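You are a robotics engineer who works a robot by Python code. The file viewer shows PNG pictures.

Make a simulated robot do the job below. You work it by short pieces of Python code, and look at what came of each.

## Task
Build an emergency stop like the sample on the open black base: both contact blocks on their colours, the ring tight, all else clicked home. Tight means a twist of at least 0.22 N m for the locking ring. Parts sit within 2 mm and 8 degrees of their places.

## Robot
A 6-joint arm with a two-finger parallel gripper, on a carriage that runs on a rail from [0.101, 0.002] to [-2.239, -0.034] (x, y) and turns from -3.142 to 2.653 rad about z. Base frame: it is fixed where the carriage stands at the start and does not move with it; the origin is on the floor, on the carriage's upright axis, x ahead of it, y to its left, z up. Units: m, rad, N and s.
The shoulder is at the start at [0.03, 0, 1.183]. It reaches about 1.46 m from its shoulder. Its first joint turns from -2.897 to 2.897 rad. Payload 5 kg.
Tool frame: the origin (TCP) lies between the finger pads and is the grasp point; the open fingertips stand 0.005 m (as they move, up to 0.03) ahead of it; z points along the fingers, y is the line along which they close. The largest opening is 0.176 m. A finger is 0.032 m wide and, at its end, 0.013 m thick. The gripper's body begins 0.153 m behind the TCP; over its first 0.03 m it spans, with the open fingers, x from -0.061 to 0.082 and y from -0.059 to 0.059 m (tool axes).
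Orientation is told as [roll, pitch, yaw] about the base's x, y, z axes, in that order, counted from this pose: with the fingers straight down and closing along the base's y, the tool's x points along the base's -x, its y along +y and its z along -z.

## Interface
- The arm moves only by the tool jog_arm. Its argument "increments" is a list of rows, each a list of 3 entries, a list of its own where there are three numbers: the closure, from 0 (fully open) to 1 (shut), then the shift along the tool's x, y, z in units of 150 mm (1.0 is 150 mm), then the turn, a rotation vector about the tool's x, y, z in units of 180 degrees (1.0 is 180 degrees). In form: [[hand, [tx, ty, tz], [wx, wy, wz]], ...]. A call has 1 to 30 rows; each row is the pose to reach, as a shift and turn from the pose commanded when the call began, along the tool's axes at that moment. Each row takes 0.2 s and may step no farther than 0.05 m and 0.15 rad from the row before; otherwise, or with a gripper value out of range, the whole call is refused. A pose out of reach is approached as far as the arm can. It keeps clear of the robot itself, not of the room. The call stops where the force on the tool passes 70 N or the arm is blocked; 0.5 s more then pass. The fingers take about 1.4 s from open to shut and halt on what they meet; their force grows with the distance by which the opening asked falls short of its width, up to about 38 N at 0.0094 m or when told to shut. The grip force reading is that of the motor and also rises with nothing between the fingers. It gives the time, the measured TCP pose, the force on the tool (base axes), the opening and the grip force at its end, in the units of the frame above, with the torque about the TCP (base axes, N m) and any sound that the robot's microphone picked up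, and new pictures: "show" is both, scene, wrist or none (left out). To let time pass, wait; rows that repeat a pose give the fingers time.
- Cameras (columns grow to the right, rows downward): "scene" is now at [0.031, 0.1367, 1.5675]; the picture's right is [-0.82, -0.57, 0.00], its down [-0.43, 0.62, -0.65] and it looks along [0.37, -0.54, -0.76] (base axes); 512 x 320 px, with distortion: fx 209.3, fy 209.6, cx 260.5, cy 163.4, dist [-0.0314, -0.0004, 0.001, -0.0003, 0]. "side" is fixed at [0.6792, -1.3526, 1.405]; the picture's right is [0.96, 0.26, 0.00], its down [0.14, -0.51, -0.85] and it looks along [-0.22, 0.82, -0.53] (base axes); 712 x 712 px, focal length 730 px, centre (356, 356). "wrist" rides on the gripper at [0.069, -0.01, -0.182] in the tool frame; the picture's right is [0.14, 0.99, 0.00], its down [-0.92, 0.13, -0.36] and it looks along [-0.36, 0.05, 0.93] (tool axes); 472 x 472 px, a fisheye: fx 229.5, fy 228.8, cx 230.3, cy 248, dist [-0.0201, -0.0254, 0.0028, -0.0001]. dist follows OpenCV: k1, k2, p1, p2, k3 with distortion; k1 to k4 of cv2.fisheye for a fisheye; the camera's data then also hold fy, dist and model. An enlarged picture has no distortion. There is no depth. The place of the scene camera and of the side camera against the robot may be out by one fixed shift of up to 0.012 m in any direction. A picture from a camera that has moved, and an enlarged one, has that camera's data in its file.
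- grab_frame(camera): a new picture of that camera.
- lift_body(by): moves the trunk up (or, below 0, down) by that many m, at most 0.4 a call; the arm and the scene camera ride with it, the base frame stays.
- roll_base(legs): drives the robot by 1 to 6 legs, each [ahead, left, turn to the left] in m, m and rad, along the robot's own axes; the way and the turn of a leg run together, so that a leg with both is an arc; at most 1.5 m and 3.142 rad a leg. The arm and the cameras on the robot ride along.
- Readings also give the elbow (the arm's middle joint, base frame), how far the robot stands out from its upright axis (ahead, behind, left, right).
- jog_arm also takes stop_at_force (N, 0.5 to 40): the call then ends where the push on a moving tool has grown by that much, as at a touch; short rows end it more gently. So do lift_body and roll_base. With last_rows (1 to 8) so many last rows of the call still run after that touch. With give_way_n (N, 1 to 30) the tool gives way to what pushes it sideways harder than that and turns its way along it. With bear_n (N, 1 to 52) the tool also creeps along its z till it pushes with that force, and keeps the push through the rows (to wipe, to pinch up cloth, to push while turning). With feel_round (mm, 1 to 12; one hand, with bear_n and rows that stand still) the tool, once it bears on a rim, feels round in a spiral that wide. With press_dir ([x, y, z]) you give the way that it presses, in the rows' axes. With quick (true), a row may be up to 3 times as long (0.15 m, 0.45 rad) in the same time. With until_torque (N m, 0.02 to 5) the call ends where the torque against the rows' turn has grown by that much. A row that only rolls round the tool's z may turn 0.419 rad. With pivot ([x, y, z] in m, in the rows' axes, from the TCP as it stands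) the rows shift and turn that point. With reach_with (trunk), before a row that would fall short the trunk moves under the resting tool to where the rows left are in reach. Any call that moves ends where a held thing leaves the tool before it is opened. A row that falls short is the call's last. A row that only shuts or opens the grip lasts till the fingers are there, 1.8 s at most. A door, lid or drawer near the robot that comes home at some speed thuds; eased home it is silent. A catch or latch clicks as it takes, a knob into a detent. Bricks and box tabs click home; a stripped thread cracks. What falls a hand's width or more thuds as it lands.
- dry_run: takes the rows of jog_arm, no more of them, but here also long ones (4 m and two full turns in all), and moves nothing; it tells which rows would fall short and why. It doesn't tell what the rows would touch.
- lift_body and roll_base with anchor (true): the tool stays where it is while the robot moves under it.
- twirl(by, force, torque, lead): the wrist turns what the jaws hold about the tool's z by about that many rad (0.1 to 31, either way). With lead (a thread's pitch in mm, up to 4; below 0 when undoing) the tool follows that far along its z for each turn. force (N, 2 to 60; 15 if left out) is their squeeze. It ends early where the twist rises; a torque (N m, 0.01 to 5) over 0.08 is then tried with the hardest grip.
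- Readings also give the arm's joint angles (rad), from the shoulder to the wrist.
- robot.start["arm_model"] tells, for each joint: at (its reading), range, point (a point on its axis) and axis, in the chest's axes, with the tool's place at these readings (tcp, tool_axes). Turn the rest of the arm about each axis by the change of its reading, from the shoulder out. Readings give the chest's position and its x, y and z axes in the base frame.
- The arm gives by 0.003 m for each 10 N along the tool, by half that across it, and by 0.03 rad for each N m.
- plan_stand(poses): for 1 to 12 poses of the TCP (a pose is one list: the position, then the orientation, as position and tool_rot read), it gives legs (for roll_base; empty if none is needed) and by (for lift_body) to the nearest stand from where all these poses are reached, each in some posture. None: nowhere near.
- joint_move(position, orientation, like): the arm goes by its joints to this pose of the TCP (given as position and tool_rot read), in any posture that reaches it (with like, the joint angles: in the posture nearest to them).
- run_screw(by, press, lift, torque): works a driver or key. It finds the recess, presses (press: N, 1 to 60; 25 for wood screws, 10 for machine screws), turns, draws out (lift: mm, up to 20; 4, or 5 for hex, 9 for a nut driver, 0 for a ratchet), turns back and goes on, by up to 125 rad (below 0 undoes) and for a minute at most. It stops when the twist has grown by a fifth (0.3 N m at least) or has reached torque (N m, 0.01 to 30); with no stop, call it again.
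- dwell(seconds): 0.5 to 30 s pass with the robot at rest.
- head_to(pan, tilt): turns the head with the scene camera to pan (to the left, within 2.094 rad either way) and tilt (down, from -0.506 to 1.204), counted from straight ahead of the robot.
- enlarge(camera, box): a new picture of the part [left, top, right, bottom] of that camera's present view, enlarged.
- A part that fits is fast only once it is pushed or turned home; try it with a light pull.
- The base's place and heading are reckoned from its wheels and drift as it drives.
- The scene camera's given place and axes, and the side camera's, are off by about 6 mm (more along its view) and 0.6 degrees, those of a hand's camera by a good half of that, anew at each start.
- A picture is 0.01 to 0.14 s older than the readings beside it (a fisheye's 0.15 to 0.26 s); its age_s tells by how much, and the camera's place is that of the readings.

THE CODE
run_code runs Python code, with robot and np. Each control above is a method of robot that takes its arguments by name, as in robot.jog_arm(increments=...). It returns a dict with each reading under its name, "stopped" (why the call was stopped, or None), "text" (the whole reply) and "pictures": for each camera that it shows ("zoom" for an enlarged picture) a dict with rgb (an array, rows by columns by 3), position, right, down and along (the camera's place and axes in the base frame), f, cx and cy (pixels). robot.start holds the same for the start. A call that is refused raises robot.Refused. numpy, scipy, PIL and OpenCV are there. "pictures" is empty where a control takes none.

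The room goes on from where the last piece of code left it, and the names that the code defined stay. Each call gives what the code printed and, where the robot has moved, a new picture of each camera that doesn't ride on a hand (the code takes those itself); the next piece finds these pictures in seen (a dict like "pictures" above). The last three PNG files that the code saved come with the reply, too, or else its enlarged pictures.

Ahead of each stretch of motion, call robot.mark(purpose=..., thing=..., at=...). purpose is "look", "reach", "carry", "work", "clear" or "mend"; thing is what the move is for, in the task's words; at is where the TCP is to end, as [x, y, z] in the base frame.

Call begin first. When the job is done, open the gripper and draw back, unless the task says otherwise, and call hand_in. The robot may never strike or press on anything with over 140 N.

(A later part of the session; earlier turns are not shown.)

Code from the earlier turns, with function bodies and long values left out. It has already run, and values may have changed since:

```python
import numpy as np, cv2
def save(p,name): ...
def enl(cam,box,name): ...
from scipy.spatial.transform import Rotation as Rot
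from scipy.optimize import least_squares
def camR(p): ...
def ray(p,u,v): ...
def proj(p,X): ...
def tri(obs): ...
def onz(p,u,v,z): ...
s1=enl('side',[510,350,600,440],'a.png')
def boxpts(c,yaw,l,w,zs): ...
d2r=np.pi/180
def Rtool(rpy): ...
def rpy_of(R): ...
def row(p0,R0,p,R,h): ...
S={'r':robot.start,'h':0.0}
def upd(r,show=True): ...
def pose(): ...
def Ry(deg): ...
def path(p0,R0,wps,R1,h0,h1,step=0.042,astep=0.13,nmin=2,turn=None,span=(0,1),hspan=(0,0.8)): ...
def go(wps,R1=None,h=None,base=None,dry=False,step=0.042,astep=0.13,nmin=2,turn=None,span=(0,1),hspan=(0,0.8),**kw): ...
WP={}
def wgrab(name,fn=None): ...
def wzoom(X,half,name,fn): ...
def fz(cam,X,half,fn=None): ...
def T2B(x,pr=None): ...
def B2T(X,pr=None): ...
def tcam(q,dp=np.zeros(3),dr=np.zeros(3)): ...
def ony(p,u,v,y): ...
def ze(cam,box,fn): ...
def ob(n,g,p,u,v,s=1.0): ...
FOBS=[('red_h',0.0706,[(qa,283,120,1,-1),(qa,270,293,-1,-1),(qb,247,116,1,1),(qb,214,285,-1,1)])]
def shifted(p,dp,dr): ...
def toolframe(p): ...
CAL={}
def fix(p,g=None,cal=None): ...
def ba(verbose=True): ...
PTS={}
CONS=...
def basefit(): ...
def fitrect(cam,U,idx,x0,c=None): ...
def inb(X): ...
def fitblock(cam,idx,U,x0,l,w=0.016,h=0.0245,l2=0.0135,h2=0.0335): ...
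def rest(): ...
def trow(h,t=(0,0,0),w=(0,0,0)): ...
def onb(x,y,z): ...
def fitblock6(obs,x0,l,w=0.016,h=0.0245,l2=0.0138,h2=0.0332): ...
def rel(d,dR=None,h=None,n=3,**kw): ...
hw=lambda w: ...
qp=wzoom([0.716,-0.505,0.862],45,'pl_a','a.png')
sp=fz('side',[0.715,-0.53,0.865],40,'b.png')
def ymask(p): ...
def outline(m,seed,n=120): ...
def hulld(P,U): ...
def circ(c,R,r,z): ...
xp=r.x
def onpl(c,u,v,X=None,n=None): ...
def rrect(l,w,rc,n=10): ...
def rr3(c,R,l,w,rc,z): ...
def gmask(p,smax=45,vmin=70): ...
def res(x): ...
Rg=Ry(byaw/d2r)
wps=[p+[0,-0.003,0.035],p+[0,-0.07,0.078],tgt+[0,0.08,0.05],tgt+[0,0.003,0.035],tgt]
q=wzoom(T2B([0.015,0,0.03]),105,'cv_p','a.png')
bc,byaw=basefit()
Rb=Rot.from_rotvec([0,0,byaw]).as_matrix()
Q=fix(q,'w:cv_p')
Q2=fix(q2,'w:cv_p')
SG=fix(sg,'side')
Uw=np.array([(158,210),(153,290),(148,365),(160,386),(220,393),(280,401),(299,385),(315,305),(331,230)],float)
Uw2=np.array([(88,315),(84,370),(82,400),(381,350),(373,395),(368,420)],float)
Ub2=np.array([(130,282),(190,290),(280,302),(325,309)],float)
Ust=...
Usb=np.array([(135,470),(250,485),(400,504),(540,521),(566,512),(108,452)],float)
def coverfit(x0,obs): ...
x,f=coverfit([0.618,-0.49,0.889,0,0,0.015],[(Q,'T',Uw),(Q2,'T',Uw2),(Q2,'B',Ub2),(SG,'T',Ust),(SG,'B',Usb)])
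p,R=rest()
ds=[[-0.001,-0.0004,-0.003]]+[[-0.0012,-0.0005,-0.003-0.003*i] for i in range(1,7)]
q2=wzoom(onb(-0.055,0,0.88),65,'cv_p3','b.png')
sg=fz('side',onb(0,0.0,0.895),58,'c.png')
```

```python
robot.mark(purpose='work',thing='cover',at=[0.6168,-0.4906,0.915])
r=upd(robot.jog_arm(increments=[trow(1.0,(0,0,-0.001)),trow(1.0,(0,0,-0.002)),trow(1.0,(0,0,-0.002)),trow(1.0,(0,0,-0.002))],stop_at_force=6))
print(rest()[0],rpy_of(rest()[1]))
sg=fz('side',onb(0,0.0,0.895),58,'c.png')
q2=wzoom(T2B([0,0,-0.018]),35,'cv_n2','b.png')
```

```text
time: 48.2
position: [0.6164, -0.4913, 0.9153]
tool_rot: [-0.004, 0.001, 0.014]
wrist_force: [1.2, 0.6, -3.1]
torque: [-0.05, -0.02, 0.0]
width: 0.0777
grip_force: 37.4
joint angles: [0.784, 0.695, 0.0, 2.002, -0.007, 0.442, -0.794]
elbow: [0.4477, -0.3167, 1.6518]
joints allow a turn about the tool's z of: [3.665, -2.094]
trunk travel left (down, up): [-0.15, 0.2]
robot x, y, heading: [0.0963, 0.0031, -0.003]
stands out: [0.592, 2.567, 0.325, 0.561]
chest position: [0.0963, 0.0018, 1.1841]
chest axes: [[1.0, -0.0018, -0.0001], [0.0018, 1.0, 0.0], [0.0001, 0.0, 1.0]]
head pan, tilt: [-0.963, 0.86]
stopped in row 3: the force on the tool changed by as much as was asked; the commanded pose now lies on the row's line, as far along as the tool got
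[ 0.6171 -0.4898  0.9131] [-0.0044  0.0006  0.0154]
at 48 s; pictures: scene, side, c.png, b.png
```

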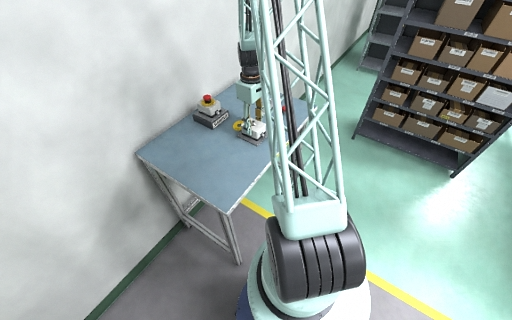

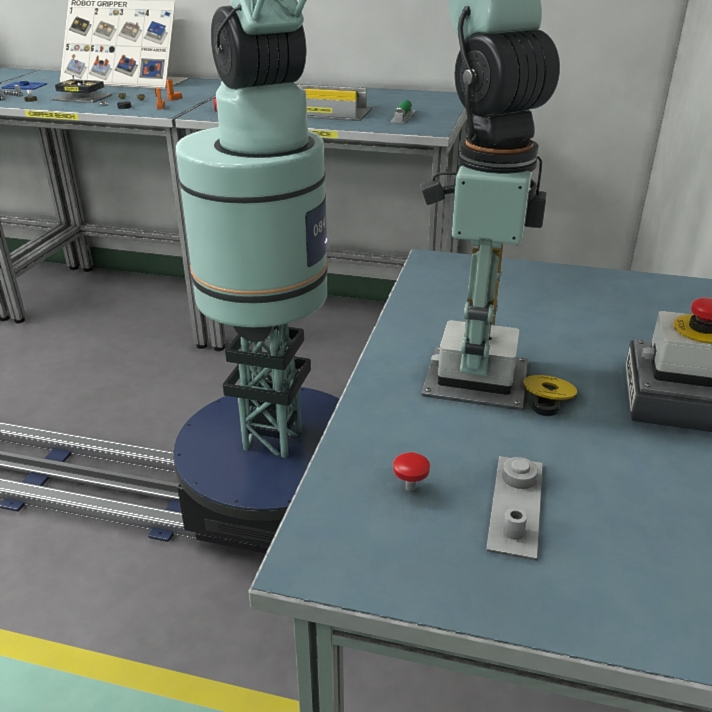

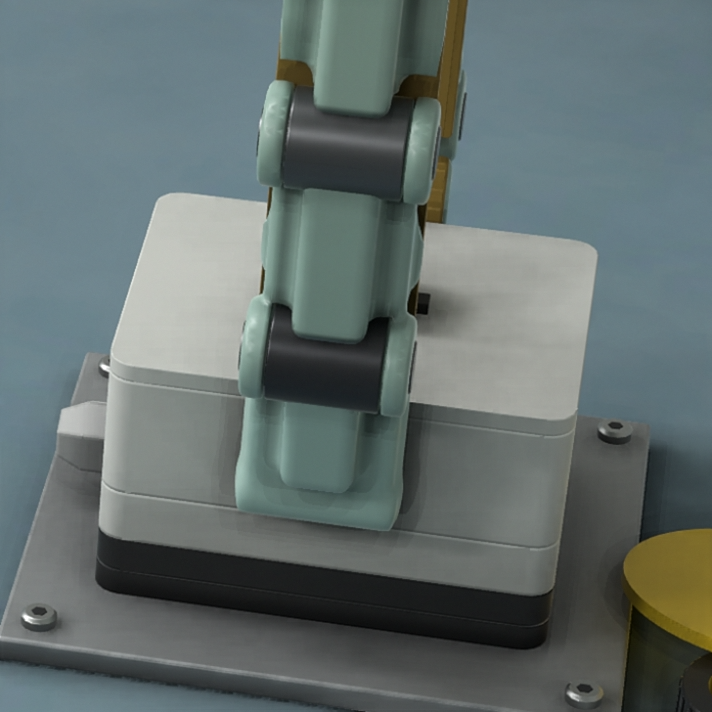

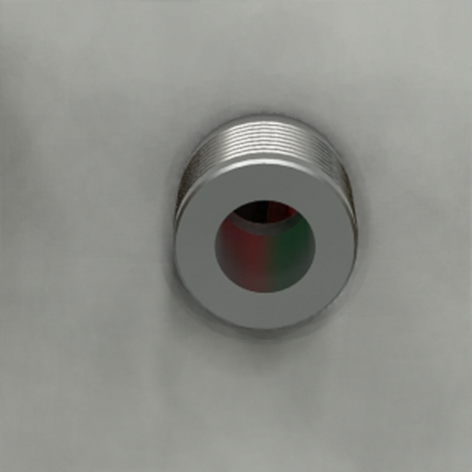

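```python
NECK=onz(fix(q2),265,247,0.931); print('neck',NECK,inb(NECK))
ob_=[(fix(qp),outline(ymask(qp),(300,200))),(fix(sp,'side'),outline(ymask(sp),(520,330))),(fix(s1,'side'),outline(ymask(s1),(450,300)))]
def platefit(ob_,x0):
    def res(x):
        R=Rot.from_rotvec([x[3],x[4],0]).as_matrix(); P=np.r_[circ(x[:3],R,0.035,0),circ(x[:3],R,0.035,-0.003)]
        return np.concatenate([hulld(proj(c,P),U)+0.5 for c,U in ob_])
    r=least_squares(res,x0[:5],loss='soft_l1',x_scale=[.001]*3+[.02,.02]); print(r.x,np.median(np.abs(r.fun))); return r.x
xp=platefit(ob_,xp)
dirv=lambda a: np.array([np.cos(a*d2r),np.sin(a*d2r),0])
A=118; al=7.5*d2r
Rpl=Rot.from_rotvec(dirv(A+90)*al).as_matrix()@Ry(A-90); up=-Rpl[:,2]; print(up,rpy_of(Rpl))
Ppl=xp[:3]+0.009*dirv(A-90)+up*(0.0247-0.0025); print(Ppl)
robot.mark(purpose='clear',thing='cover',at=[0.62,-0.49,0.965])
r=robot.jog_arm(increments=[trow(hw(0.09))]); S['h']=hw(0.09); upd(r,False)
p,R=rest()
robot.mark(purpose='reach',thing='yellow legend plate',at=list(map(float,Ppl)))
tg=Ppl+[0,0,0.018]
go([p+[0,0,0.03],p+[0.04,0,0.055],tg+[-0.003,-0.002,0.055],tg+[0.001,-0.001,0.025],tg],Rpl,hw(0.08),base=(p,R),span=(0.2,0.75),hspan=(0.25,0.7),step=0.035)
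print(rest()[0],rpy_of(rest()[1]))
q=wzoom(xp[:3],70,'pl_h','a.png')
sg=fz('side',xp[:3]+[0,-0.01,0.015],52,'b.png')
```

```text
neck [ 0.6195 -0.49    0.931 ] [0.0016 0.0005 0.931 ]
[ 0.7166 -0.4983  0.8589 -0.1863  0.0514] 0.4570779196148038
[-0.0613  0.1152  0.9914] [-0.1309  0.      0.4887]
[ 0.7232 -0.4915  0.8809]
time: 51.3
position: [0.7217, -0.4908, 0.9012]
tool_rot: [-0.128, -0.001, 0.489]
wrist_force: [-0.3, -0.3, -0.1]
torque: [-0.04, -0.04, -0.01]
width: 0.0796
grip_force: 0.1
joint angles: [0.665, 0.75, 0.0, 1.909, -0.148, 0.367, -1.021]
elbow: [0.5018, -0.2919, 1.6278]
joints allow a turn about the tool's z of: [4.014, -1.92]
trunk travel left (down, up): [-0.15, 0.2]
robot x, y, heading: [0.0964, 0.0031, -0.003]
stands out: [0.68, 2.567, 0.325, 0.553]
chest position: [0.0973, 0.0019, 1.1838]
chest axes: [[1.0, -0.0016, 0.0002], [0.0016, 1.0, -0.0001], [-0.0002, 0.0001, 1.0]]
head pan, tilt: [-0.963, 0.86]
[ 0.724  -0.4909  0.901 ] [-0.1305  0.0004  0.4879]
at 51 s; pictures: scene, side, a.png, b.png
```

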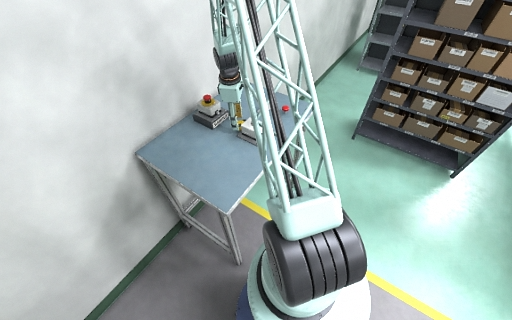

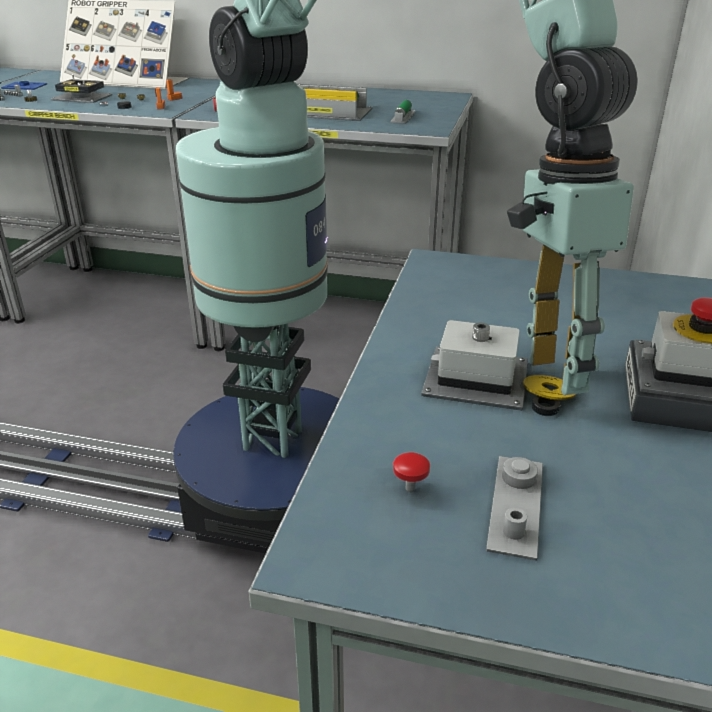

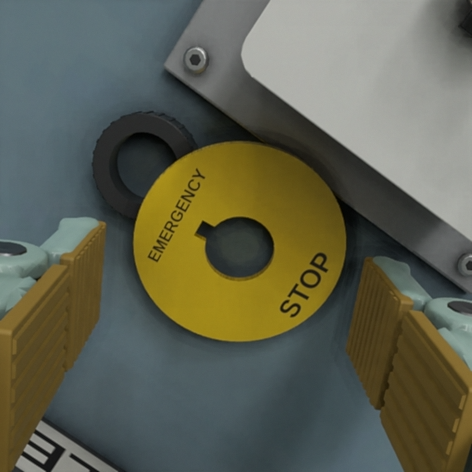

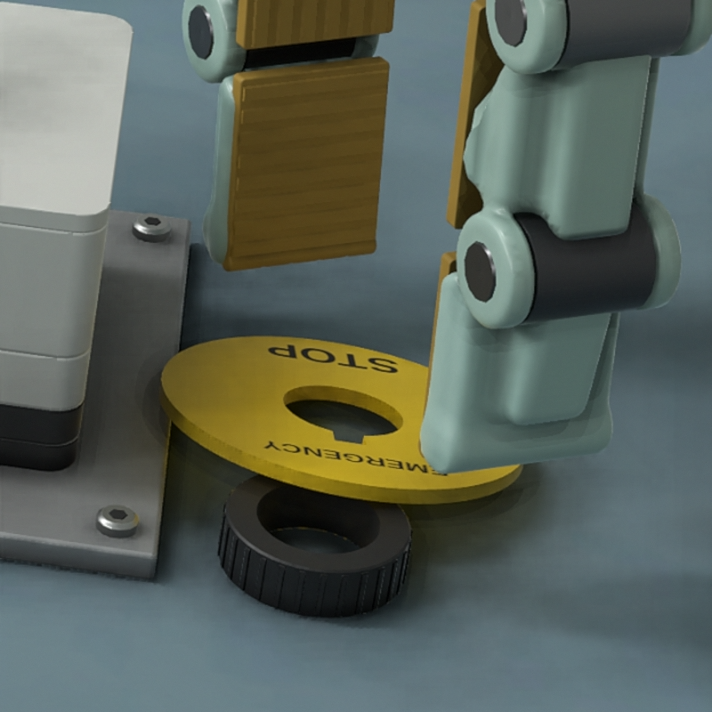

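```python
ob('sc_nr','w:pl_h',q,196,58); ob('sc_fr','w:pl_h',q,469,264,2)
ob('sc_nr','side',sg,117,516,2); ob('sc_fr','side',sg,152,223,2)
FOBS.append(('pl_h',0.0796,[(q,106,223,1,-1),(q,99,318,-1,-1),(q,365,257,1,1),(q,346,349,-1,1)]))
ba(False); print(CAL['w:pl_h'],CAL['wrist'])
Q=fix(q,'w:pl_h'); SG=fix(sg,'side')
xp=platefit([(Q,outline(ymask(q),(300,220))),(fix(sp,'side'),outline(ymask(sp),(520,330))),(fix(s1,'side'),outline(ymask(s1),(450,300)))],xp)
T1=tri([(Q,365,257),(SG,226,270)]); T2=tri([(Q,346,349),(SG,376,253)]); print('low pad tip corners',T1,T2)
p,R=rest(); e=CAL['w:pl_h']; pe=p+e[:3]+np.cross(e[3:],p-q['position'])
print('in tool',B2T(T1[0],(pe,R)),B2T(T2[0],(pe,R)),'plate',B2T(xp[:3],(pe,R)))
Rp=Rot.from_rotvec([xp[3],xp[4],0]).as_matrix(); npl=Rp[:,2]
N=[Rp.T@(onpl(Q,*uv)-xp[:3]) for uv in [(203,220),(195,234),(214,228),(206,241)]]; print(N, np.degrees(np.arctan2(*(N[0]+N[1])[[1,0]])))
zr=0.861
Ur=np.array([(110,165),(118,141),(143,132),(168,143),(122,188)],float)
r_=least_squares(lambda x:hulld(proj(Q,circ(np.array([x[0],x[1],zr]),np.eye(3),x[2],0)),Ur),[0.713,-0.54,0.011],x_scale=0.001); print('ring',r_.x,r_.fun)
print('mount plate edge',[onz(Q,*uv,0.8555) for uv in [(165,65),(400,243),(460,290)]])
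print('table z by ring bottom / plate', xp[2]-0.035*np.hypot(xp[3],xp[4])-0.003)
```

```text
[-0.0004  0.     -0.      0.      0.0006  0.0001] [-0.0019 -0.0026 -0.001  -0.0029  0.0046  0.0012]
[ 0.7168 -0.4979  0.8597 -0.1859  0.0512] 0.6113550194329775
low pad tip corners (array([ 0.692 , -0.4654,  0.8683]), [0.0009, 0.0009]) (array([ 0.7204, -0.4501,  0.8677]), [0.0004, 0.0004])
in tool [0.0158 0.0412 0.0276] [-0.0165  0.0415  0.028 ] plate [0.0092 0.0023 0.0413]
[array([-0.0008, -0.0155, -0.    ]), array([ 0.0047, -0.0149,  0.    ]), array([-0.0006, -0.011 ,  0.    ]), array([ 0.0046, -0.0106,  0.    ])] -82.75036025532914
ring [ 0.7137 -0.5392  0.0108] [ 0.7073  0.4343 -1.2103  0.788  -0.686 ]
mount plate edge [array([ 0.685 , -0.5513,  0.8555]), array([ 0.6843, -0.4566,  0.8555]), array([ 0.6846, -0.4307,  0.8555])]
table z by ring bottom / plate 0.8499251678568187
at 51 s; pictures: none, as the robot has not moved
```

```python
p,R=rest()
ds=[[0.0002,0,-z] for z in [0.005,0.010,0.013,0.015,0.017,0.019,0.021]]
r=upd(robot.jog_arm(increments=[trow(S['h'],R.T@d) for d in ds],stop_at_force=3))
print(rest()[0],rpy_of(rest()[1]))
q=wzoom(xp[:3],75,'pl_g','a.png')
sg=fz('side',xp[:3]+[0,-0.01,0.005],45,'b.png')
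```

```text
time: 53.1
position: [0.7223, -0.4909, 0.8841]
tool_rot: [-0.127, 0.001, 0.486]
wrist_force: [-0.8, -0.6, -0.5]
torque: [0.05, 0.05, 0.01]
width: 0.0796
grip_force: 0.1
joint angles: [0.667, 0.773, 0.0, 1.913, -0.154, 0.344, -1.014]
elbow: [0.5075, -0.2993, 1.6152]
joints allow a turn about the tool's z of: [4.014, -1.92]
trunk travel left (down, up): [-0.15, 0.2]
robot x, y, heading: [0.0964, 0.0031, -0.003]
stands out: [0.68, 2.568, 0.325, 0.553]
chest position: [0.0975, 0.0018, 1.1838]
chest axes: [[1.0, -0.0016, 0.0], [0.0016, 1.0, 0.0], [0.0, 0.0, 1.0]]
head pan, tilt: [-0.963, 0.86]
stopped in row 7: the force on the tool changed by as much as was asked; the commanded pose now lies on the row's line, as far along as the tool got
[ 0.7231 -0.4907  0.8819] [-0.128   0.0014  0.4871]
at 53 s; pictures: scene, side, a.png, b.png
```

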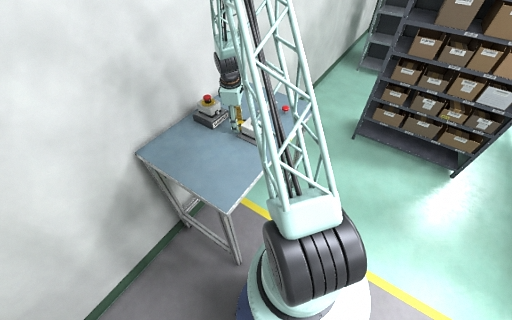

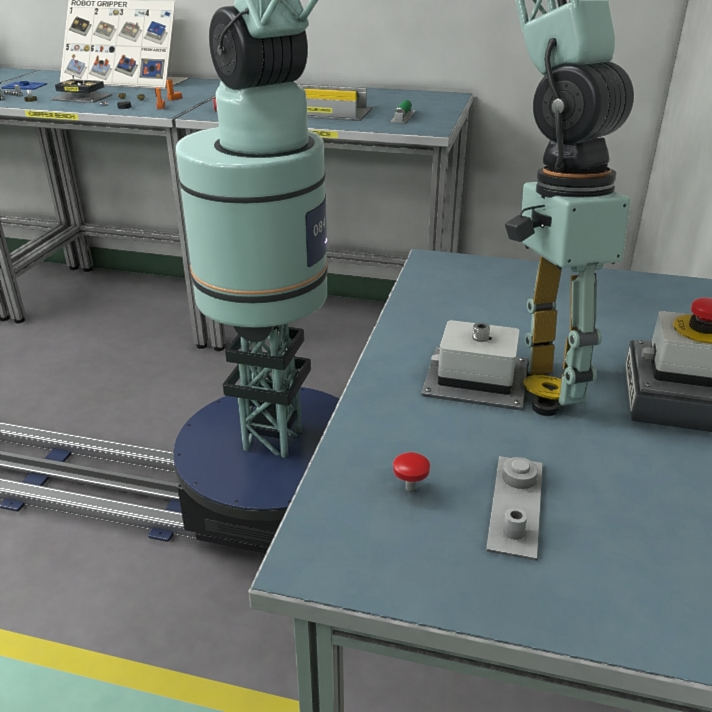

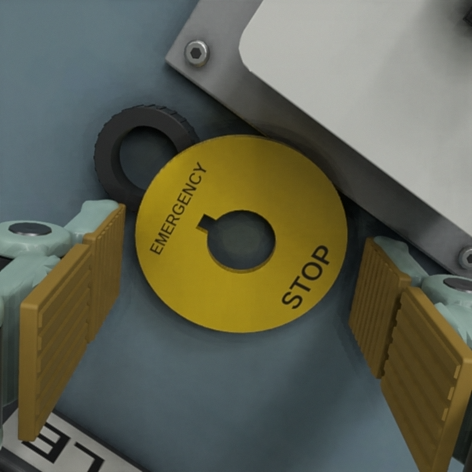

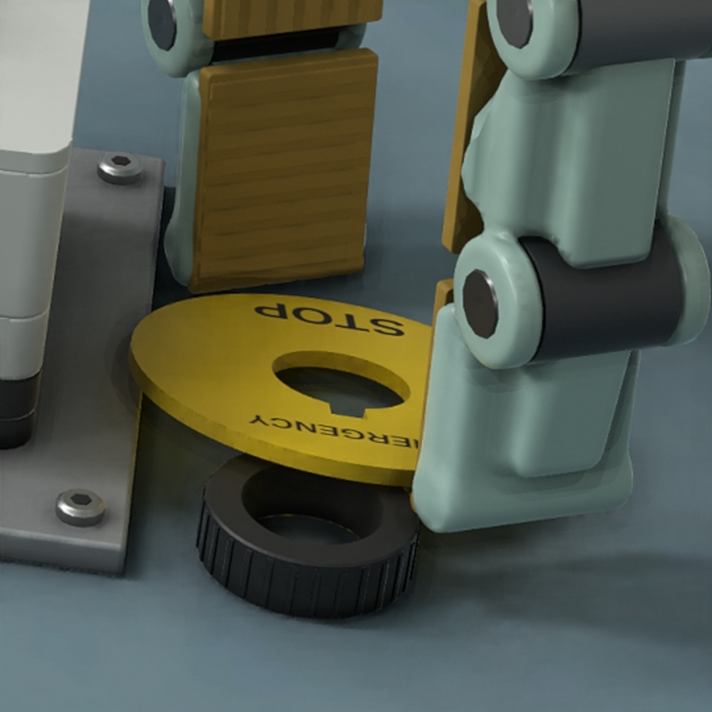

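```python
ob('sc_nr','w:pl_g',q,196,52); ob('sc_fr','w:pl_g',q,469,257,2)
ob('sc_nr','side',sg,80,500,2); ob('sc_fr','side',sg,120,160,2)
ba(False); print(CAL['w:pl_g'])
Q=fix(q,'w:pl_g'); SG=fix(sg,'side')
xp=platefit([(Q,outline(ymask(q),(300,220))),(fix(sp,'side'),outline(ymask(sp),(520,330))),(fix(s1,'side'),outline(ymask(s1),(450,300)))],xp)
Rp=Rot.from_rotvec([xp[3],xp[4],0]).as_matrix(); npl=Rp[:,2]
for n,a,b in [('low near',(366,238),(190,292)),('low far',(348,330),(364,269)),('high near',(125,206),(411,508))]:
    X,e=tri([(Q,*a),(SG,*b)]); print(n,X,e,B2T(X,rest()))
for a in (118,298): print(a,xp[:3]+Rp@(0.035*dirv(a)))
print(B2T(xp[:3],rest()))
```

```text
[-0.0003  0.0002  0.0001  0.0003  0.0004  0.0001]
[ 0.7168 -0.4981  0.8607 -0.1863  0.0518] 0.3771921144735302
low near [ 0.6912 -0.465   0.8532] [0.0008, 0.0008] [0.0161 0.041  0.0236]
low far [ 0.7206 -0.4487  0.853 ] [0.001, 0.001] [-0.0174  0.0417  0.0237]
high near [ 0.7296 -0.5357  0.8625] [0.0003, 0.0003] [ 0.0153 -0.04    0.0247]
118 [ 0.7002 -0.4676  0.8558]
298 [ 0.7333 -0.5285  0.8656]
[ 0.0091 -0.0008  0.0215]
at 53 s; pictures: none, as the robot has not moved
```

```python
r=upd(robot.jog_arm(increments=[trow(hw(0.074)),trow(hw(0.069)),trow(hw(0.0645))])); S['h']=hw(0.0645)
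print(rest()[0],rpy_of(rest()[1]))
q=wzoom(xp[:3],75,'pl_c','a.png')
sg=fz('side',xp[:3]+[0,-0.01,0.005],45,'b.png')
```

```text
time: 54.4
position: [0.7239, -0.4896, 0.8849]
tool_rot: [-0.134, 0.0, 0.488]
wrist_force: [0.4, -1.3, 2.3]
mean force: [-0.21, -0.19, 1.46]
torque: [0.01, -0.01, -0.01]
width: 0.0688
grip_force: 15.5
joint angles: [0.663, 0.771, 0.0, 1.915, -0.164, 0.339, -1.002]
elbow: [0.5084, -0.2963, 1.6167]
joints allow a turn about the tool's z of: [4.014, -1.92]
trunk travel left (down, up): [-0.15, 0.2]
robot x, y, heading: [0.0964, 0.0031, -0.003]
stands out: [0.681, 2.567, 0.325, 0.547]
chest position: [0.0975, 0.0019, 1.1838]
chest axes: [[1.0, -0.0017, 0.0001], [0.0017, 1.0, 0.0], [-0.0001, 0.0, 1.0]]
head pan, tilt: [-0.963, 0.86]
[ 0.7241 -0.4906  0.8832] [-0.1344  0.0016  0.4873]
at 54 s; pictures: scene, side, a.png, b.png
```

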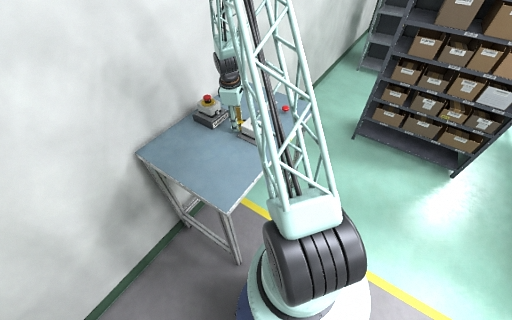

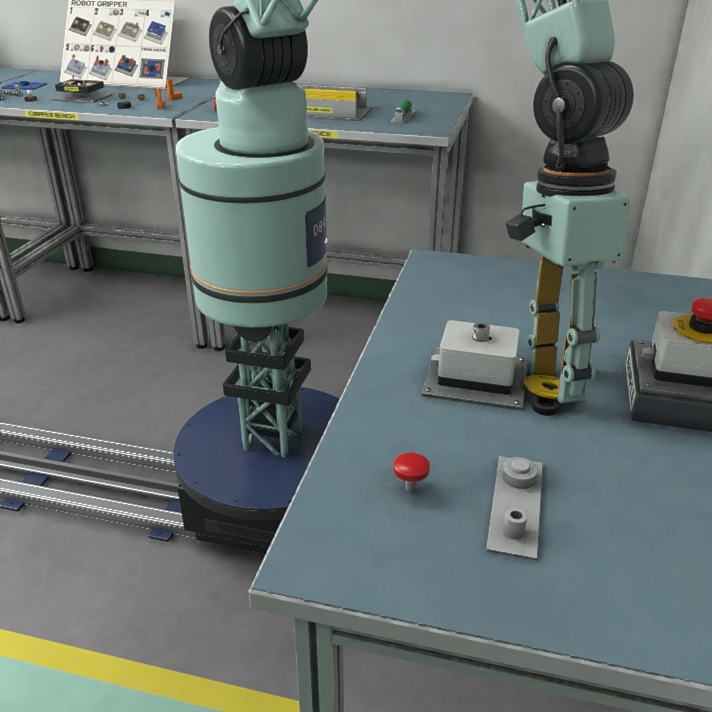

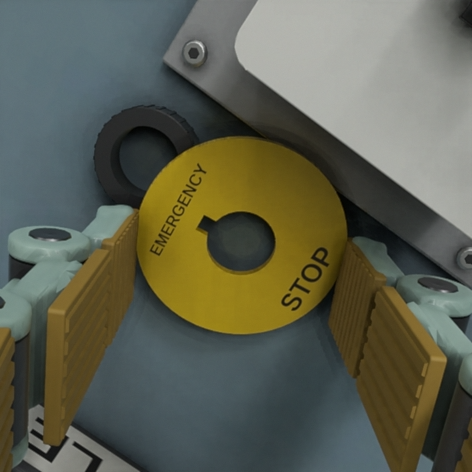

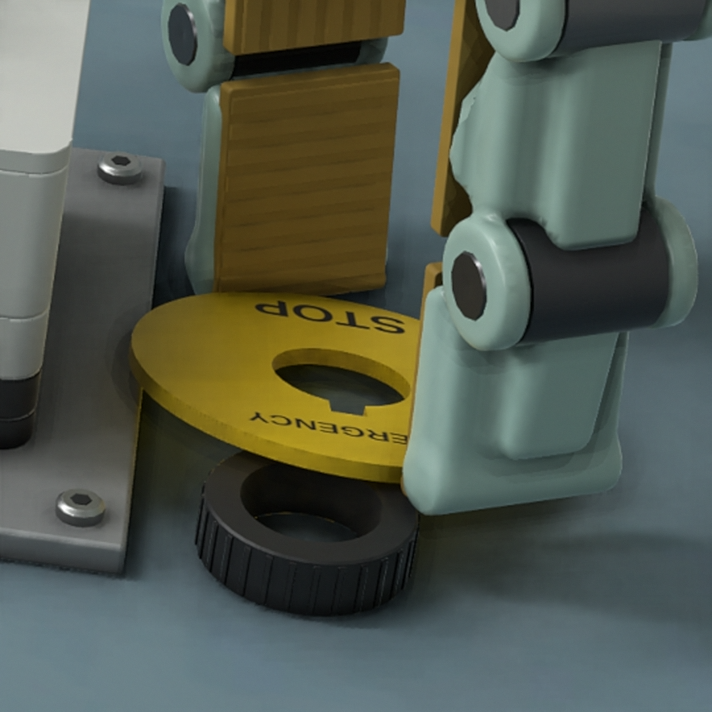

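```python
robot.mark(purpose='carry',thing='yellow legend plate',at=[0.618,-0.49,0.94])
rel([0.002,0,0.022],n=3)
print(rest()[0],rpy_of(rest()[1]))
q=wzoom(T2B([0.009,0,0.022]),60,'pl_l','a.png')
sg=fz('side',T2B([0.009,0,0.022]),45,'b.png')
```

```text
time: 55.5
position: [0.7254, -0.4895, 0.9056]
tool_rot: [-0.132, 0.0, 0.487]
wrist_force: [0.7, -0.4, -0.2]
torque: [0.01, -0.02, -0.01]
width: 0.0688
grip_force: 15.6
joint angles: [0.661, 0.745, 0.0, 1.908, -0.147, 0.372, -1.018]
elbow: [0.5, -0.2901, 1.6314]
joints allow a turn about the tool's z of: [4.014, -1.92]
trunk travel left (down, up): [-0.15, 0.2]
robot x, y, heading: [0.0964, 0.0031, -0.003]
stands out: [0.683, 2.567, 0.325, 0.547]
chest position: [0.0977, 0.0017, 1.1838]
chest axes: [[1.0, -0.0017, -0.0002], [0.0017, 1.0, 0.0001], [0.0002, -0.0001, 1.0]]
head pan, tilt: [-0.963, 0.86]
[ 0.7259 -0.4894  0.9049] [-0.1334  0.0017  0.4872]
at 55 s; pictures: scene, side, a.png, b.png
```

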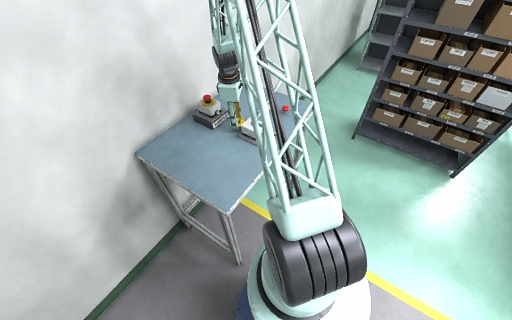

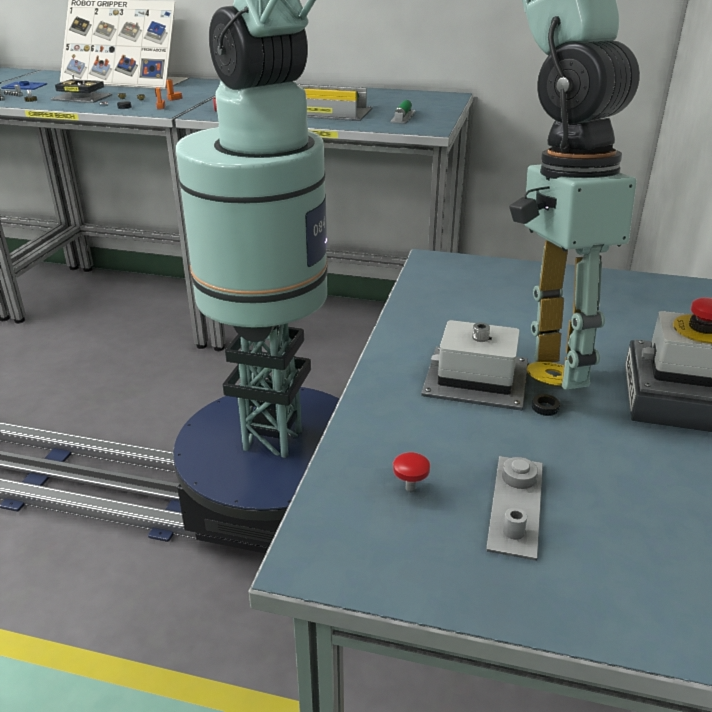

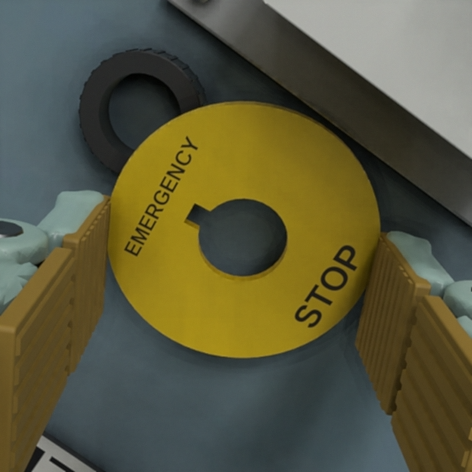

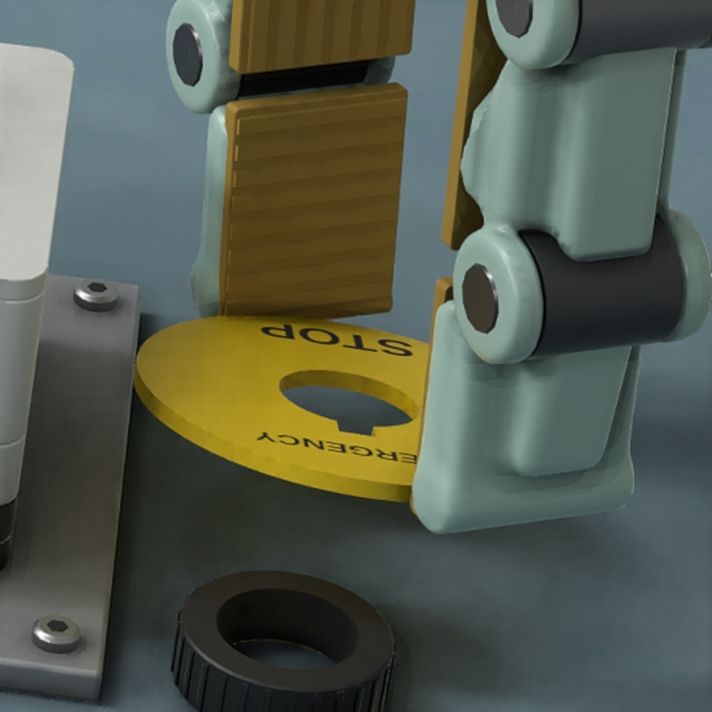

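```python
Q=fix(q); SG=fix(sg,'side'); p,R=rest()
U2=outline(ymask(sg),(220,380)); U2=U2[(U2[:,0]<402)&~((U2[:,1]<325)&(U2[:,0]>205)&(U2[:,0]<340))]
U1=outline(ymask(q),(300,180)); U1=U1[(U1[:,0]>116)&(U1[:,0]<372)]
xq=platefit([(Q,U1),(SG,U2)],np.r_[T2B([0.009,0,0.022],(p,R)),xp[3:5]])
Rq=Rot.from_rotvec([xq[3],xq[4],0]).as_matrix()
N=[Rq.T@(onpl(Q,*uv,xq[:3],Rq[:,2])-xq[:3]) for uv in [(195,202),(184,221),(211,212),(198,229)]]; print(N)
na=np.arctan2(*(N[0]+N[1])[[1,0]]); print(na/d2r)
Rplate=Rq@Rot.from_rotvec([0,0,na]).as_matrix()     # x toward the notch, z up
PH=(B2T(xq[:3],(p,R)),R.T@Rplate); print(PH)
bc,byaw=basefit(); Rb=Rot.from_rotvec([0,0,byaw]).as_matrix()
print(bc,PTS['neck'])
Rg=Rb@PH[1].T
ZN=bc[2]+0.0735  # neck top on the base
tg=onb(0,0,ZN+0.011)-Rg@PH[0]; print(ZN,tg,rpy_of(Rg))
wps=[p+[-0.002,0,0.035],tg+[0.055,0,0.014],tg+[0.012,0,0.008],tg]
go(wps,Rg,base=(p,R),span=(0.15,0.92),dry=True,step=0.03)
```

```text
[ 0.7192 -0.4965  0.8819 -0.1828  0.0455] 0.659680077369238
[array([-0.0015, -0.0157,  0.    ]), array([ 0.0044, -0.0151,  0.    ]), array([-0.0016, -0.0109,  0.    ]), array([ 0.0041, -0.011 ,  0.    ])]
-84.71408919314771
(array([ 0.0092, -0.0001,  0.0233]), array([[ 0.3739, -0.9192, -0.1233],
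       [-0.9259, -0.3776,  0.0075],
       [-0.0534,  0.1114, -0.9923]]))
[ 0.618  -0.4905  0.8595] [ 0.6224 -0.1514  0.9133]
0.9329622798436134 [ 0.6157 -0.4847  0.9682] [ 0.0075 -0.1237  1.9729]
17 every row is in reach
at 55 s; pictures: scene, side
```

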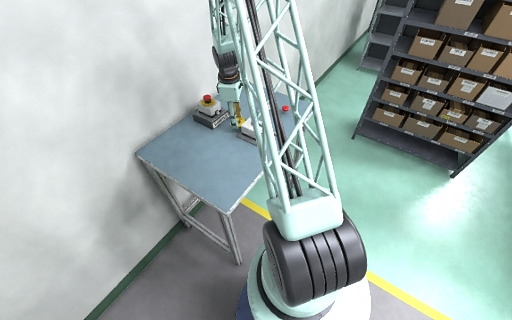

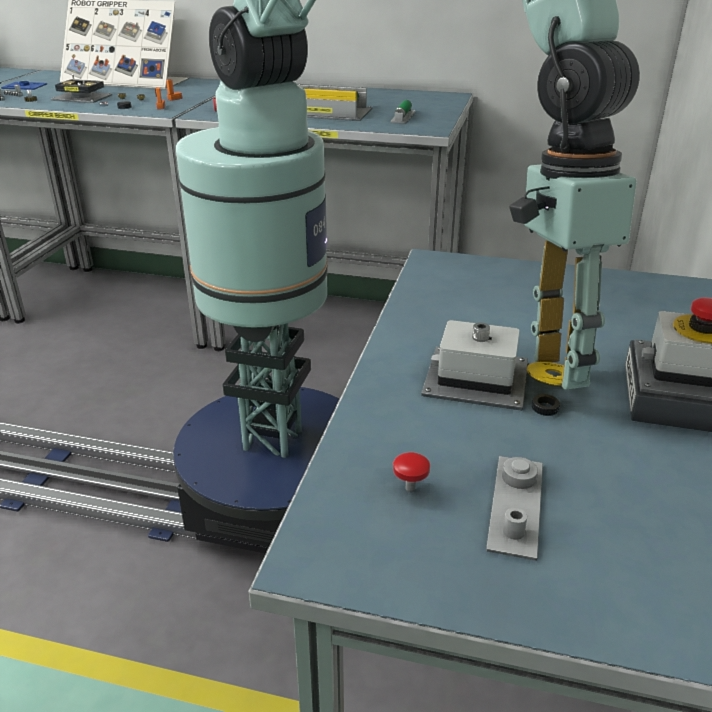

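```python
def finger_pts(w,zt):
    P=[]
    for s in(-1,1):
        for (y0,y1,hx,z0,z1) in [(0,0.013,0.0165,zt,zt-0.014),(0,0.018,0.0165,zt-0.014,zt-0.03),(0,0.025,0.0185,zt-0.03,zt-0.10)]:
            for y in(y0,y1):
                for x in np.linspace(-hx,hx,5):
                    for z in np.linspace(z0,z1,5): P.append([x,s*(w/2+y),z])
    return np.array(P)
def clear_cover(rows,p,R,extra=None,zt=0.027):
    out=[]
    prev=np.zeros(7); prev[0]=S['h']
    for h,t,w in rows:
        cur=np.r_[h,t,w]; m=9
        for a in(0.25,0.5,0.75,1):
            v=prev+(cur-prev)*a
            Rr=R@Rot.from_rotvec(v[4:]*np.pi).as_matrix(); pp=p+R@v[1:4]*0.15
            P=finger_pts((1-v[0])*0.1763,zt)
            if extra is not None: P=np.r_[P,extra]
            L=inb(P@Rr.T+pp)
            d=np.linalg.norm(np.maximum(np.abs(L-[0,0,ZN-0.018-0.03])-[0.049,0.039,0.03],0),axis=1)
            d2=np.hypot(np.maximum(np.hypot(L[:,0],L[:,1])-0.011,0),np.maximum(L[:,2]-ZN,0))
            m=min(m,d.min(),d2.min())
        out.append(round(m*1000)); prev=cur
    return out
wps=[p+[0,0,0.05],tg+[0.06,0,0.016],tg+[0.014,0,0.009],tg]
rows=path(p,R,wps,Rg,S['h'],S['h'],0.03,0.13,2,None,(0.2,0.94))
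ex=np.concatenate([circ(PH[0],PH[1],r_,-0.003) for r_ in (0.012,0.024,0.035)])
c=clear_cover(rows,p,R,ex); print(c)
if min(c)>=6:
    go(wps,Rg,base=(p,R),span=(0.2,0.94),step=0.03)
    print(rest()[0],rpy_of(rest()[1]))
    q=wzoom(T2B([0.009,0,0.026]),50,'pl_p','a.png')
    sg=fz('side',onb(0,0,0.93),42,'b.png')
    q3=wzoom(T2B([0.02,0,0.04]),100,'pl_p3','c.png')
```

```text
[17, 17, 17, 17, 18, 21, 21, 23, 29, 24, 22, 22, 21, 20, 18, 16, 11, 8]
time: 59.4
position: [0.6148, -0.4867, 0.9692]
tool_rot: [0.005, -0.128, 1.97]
wrist_force: [0.5, -0.2, 0.3]
torque: [-0.01, -0.01, 0.06]
width: 0.0688
grip_force: 15.3
joint angles: [0.803, 0.661, 0.0, 1.901, 0.061, 0.702, -2.824]
elbow: [0.4293, -0.3151, 1.6681]
joints allow a turn about the tool's z of: [5.76, -0.175]
trunk travel left (down, up): [-0.15, 0.2]
robot x, y, heading: [0.0964, 0.0031, -0.003]
stands out: [0.608, 2.567, 0.325, 0.597]
chest position: [0.0974, 0.0018, 1.1838]
chest axes: [[1.0, -0.0016, 0.0001], [0.0016, 1.0, 0.0], [-0.0001, 0.0, 1.0]]
head pan, tilt: [-0.963, 0.86]
[ 0.6167 -0.4852  0.9686] [ 0.0045 -0.1272  1.9694]
at 59 s; pictures: scene, side, a.png, b.png, c.png
```

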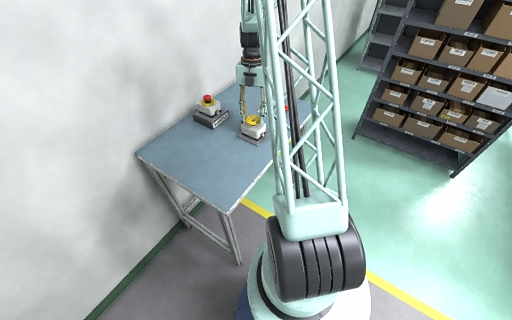

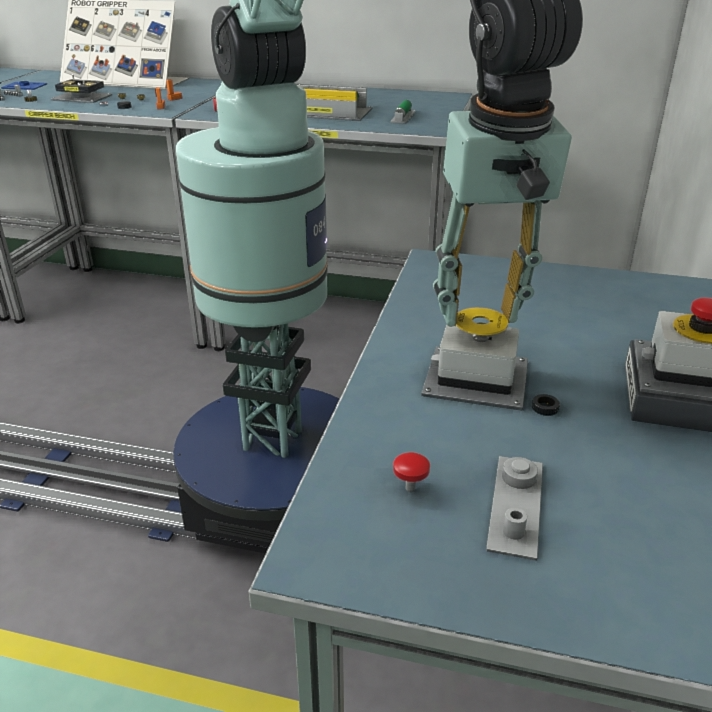

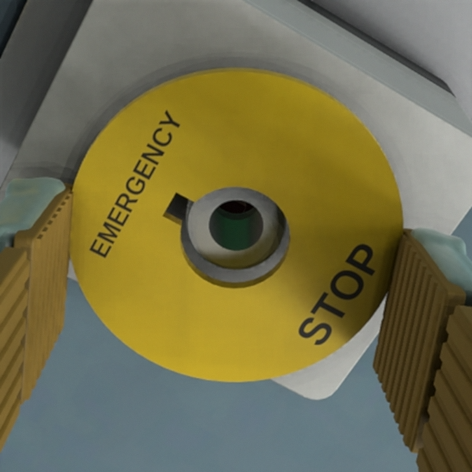

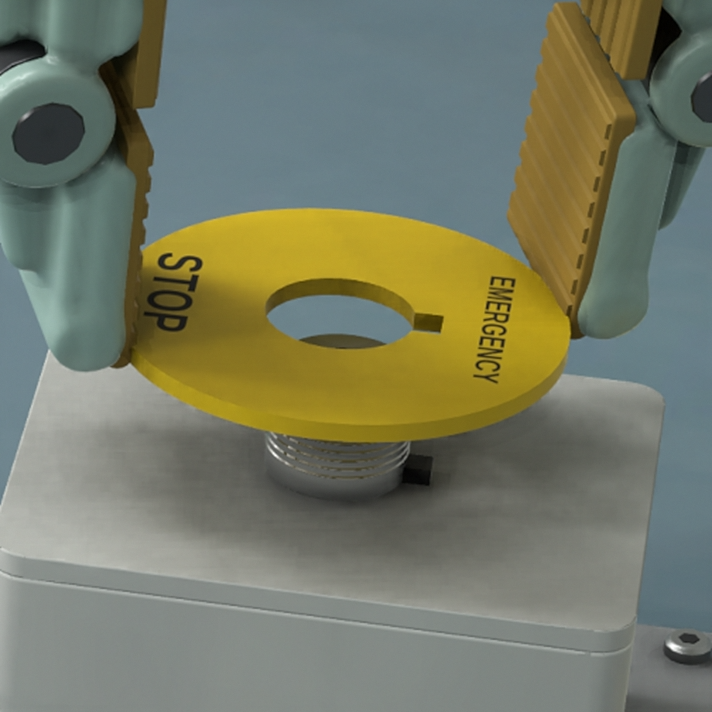

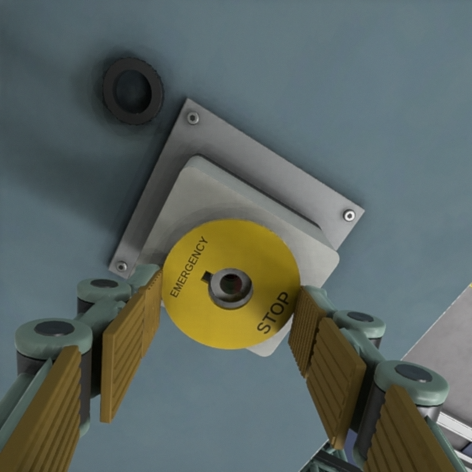

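```python
ob('sc_nr','w:pl_p',q3,193,118); ob('sc_fr','w:pl_p',q3,122,267); ob('sc_nl','w:pl_p',q3,349,215)
ob('sc_fr','side',sg,688,638,2)
ob('neck2','w:pl_p',q,236,225); ob('neck2','w:cv_n2',WP['cv_n2'],265,247)
PTS['neck2']=onb(0,0,ZN)
CONS.append(lambda P,zt:(P['neck2']-np.mean([P[k] for k in('sc_nl','sc_nr','sc_fr','sc_fl')],0)-[0,0,0.0735])/[0.001,0.001,0.001])
ba(False); bc,byaw=basefit(); Rb=Rot.from_rotvec([0,0,byaw]).as_matrix(); print(bc,byaw/d2r,PTS['neck2'],inb(PTS['neck2']),CAL['w:pl_p'],CAL['wrist'])
qr=wzoom([0.7135,-0.539,0.86],24,'ring_a','c.png')
Q=fix(q,'w:pl_p'); SG=fix(sg,'side'); p,R=rest()
U2=outline(ymask(sg),(220,380)); U2=U2[(U2[:,0]>150)&~((U2[:,0]>515)&(U2[:,1]<345))]
U1=outline(ymask(q),(300,150)); U1=U1[(U1[:,0]>78)&(U1[:,0]<385)]
xq=platefit([(Q,U1),(SG,U2)],np.r_[T2B(PH[0],(p,R)),0,0])
Rq=Rot.from_rotvec([xq[3],xq[4],0]).as_matrix()
N=[Rq.T@(onpl(Q,*uv,xq[:3],Rq[:,2])-xq[:3]) for uv in [(176,191),(163,215),(195,202),(182,225)]]; print(N, np.arctan2(*(N[0]+N[1])[[1,0]])/d2r)
N2=[Rq.T@(onpl(SG,*uv,xq[:3],Rq[:,2])-xq[:3]) for uv in [(444,316),(441,333)]]; print(N2, np.arctan2(*(N2[0]+N2[1])[[1,0]])/d2r)
print('plate',inb(xq[:3]),'rel neck',xq[:3]-PTS['neck2'])
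# neck from the side view
zc=PTS['neck2'][2]-0.018
Un=np.array([(266,470),(285,489),(330,499),(380,495),(404,480)],float); Uf=np.array([(320,336),(341,334),(365,337)],float)
r_=least_squares(lambda x:np.r_[hulld(proj(SG,circ(np.array([x[0],x[1],zc]),np.eye(3),0.0108,0)),Un),hulld(proj(SG,circ(np.array([x[0],x[1],zc]),np.eye(3),0.0105,0.018)),Uf)],[0.618,-0.49],x_scale=0.001); print('neck side',r_.x,r_.fun)
print('key',[inb(onz(SG,*uv,zc+0.003)) for uv in [(433,457),(431,470)]])
```

```text
[ 0.618  -0.4905  0.8602] 0.9190908489147342 [ 0.6186 -0.4901  0.9346] [0.0006 0.0004 0.9346] [ 0.0003  0.      0.      0.0001 -0.0005 -0.0003] [-0.0017 -0.0026 -0.0027 -0.0028  0.0041  0.0014]
[ 0.619  -0.4907  0.9441  0.0008 -0.0239] 1.1264487786767674
[array([ 0.0162, -0.0029, -0.    ]), array([0.0159, 0.0031, 0.    ]), array([ 0.0116, -0.0028, -0.    ]), array([ 0.0114,  0.0031, -0.    ])] 0.313320679263361
[array([ 0.0133,  0.0023, -0.    ]), array([ 0.0134, -0.0032,  0.    ])] -2.0044993677532394
plate [ 0.001  -0.0002  0.9441] rel neck [ 0.0004 -0.0006  0.0095]
neck side [ 0.6182 -0.491 ] [ 1.1555  1.4617 -1.8204 -0.9852  1.9492 -0.8769  0.3526  0.4258]
key [array([0.0151, 0.0012, 0.9196]), array([ 0.0151, -0.0029,  0.9196])]
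at 59 s; pictures: c.png
```

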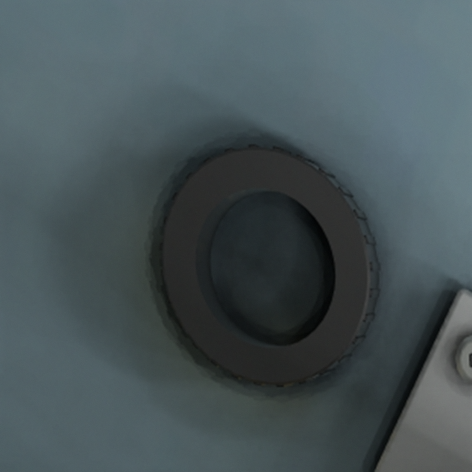

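```python
def relp(d,dR,piv,n=3,h=None,**kw):
    """shift d and turn dR (base axes) about a base-frame point"""
    p,R=rest(); d=np.array(d,float)+np.cross(dR,p-np.array(piv))
    return rel(d,dR,h,n,**kw)
robot.mark(purpose='carry',thing='yellow legend plate',at=[0.616,-0.485,0.944])
relp([-0.0006,0.0002,-0.0052],np.array([0,0.012,0.01]),xq[:3],n=2,stop_at_force=2)
print(rest()[0],rpy_of(rest()[1]))
q=wzoom(T2B([0.009,0,0.026]),50,'pl_p2','a.png')
sg=fz('side',onb(0,0,0.93),42,'b.png')
```

```text
time: 60.7
position: [0.6145, -0.4875, 0.9628]
tool_rot: [0.015, -0.131, 1.983]
wrist_force: [0.3, -0.8, -1.0]
torque: [0.02, -0.04, -0.02]
width: 0.0688
grip_force: 15.0
joint angles: [0.799, 0.672, 0.0, 1.897, 0.049, 0.703, -2.822]
elbow: [0.432, -0.3148, 1.6643]
joints allow a turn about the tool's z of: [5.76, -0.175]
trunk travel left (down, up): [-0.15, 0.2]
robot x, y, heading: [0.0964, 0.0031, -0.003]
stands out: [0.612, 2.568, 0.325, 0.597]
chest position: [0.0975, 0.0018, 1.1838]
chest axes: [[1.0, -0.0017, 0.0], [0.0017, 1.0, 0.0], [0.0, 0.0, 1.0]]
head pan, tilt: [-0.963, 0.86]
[ 0.616  -0.4844  0.9606] [ 0.0145 -0.132   1.9837]
at 61 s; pictures: scene, side, a.png, b.png
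```

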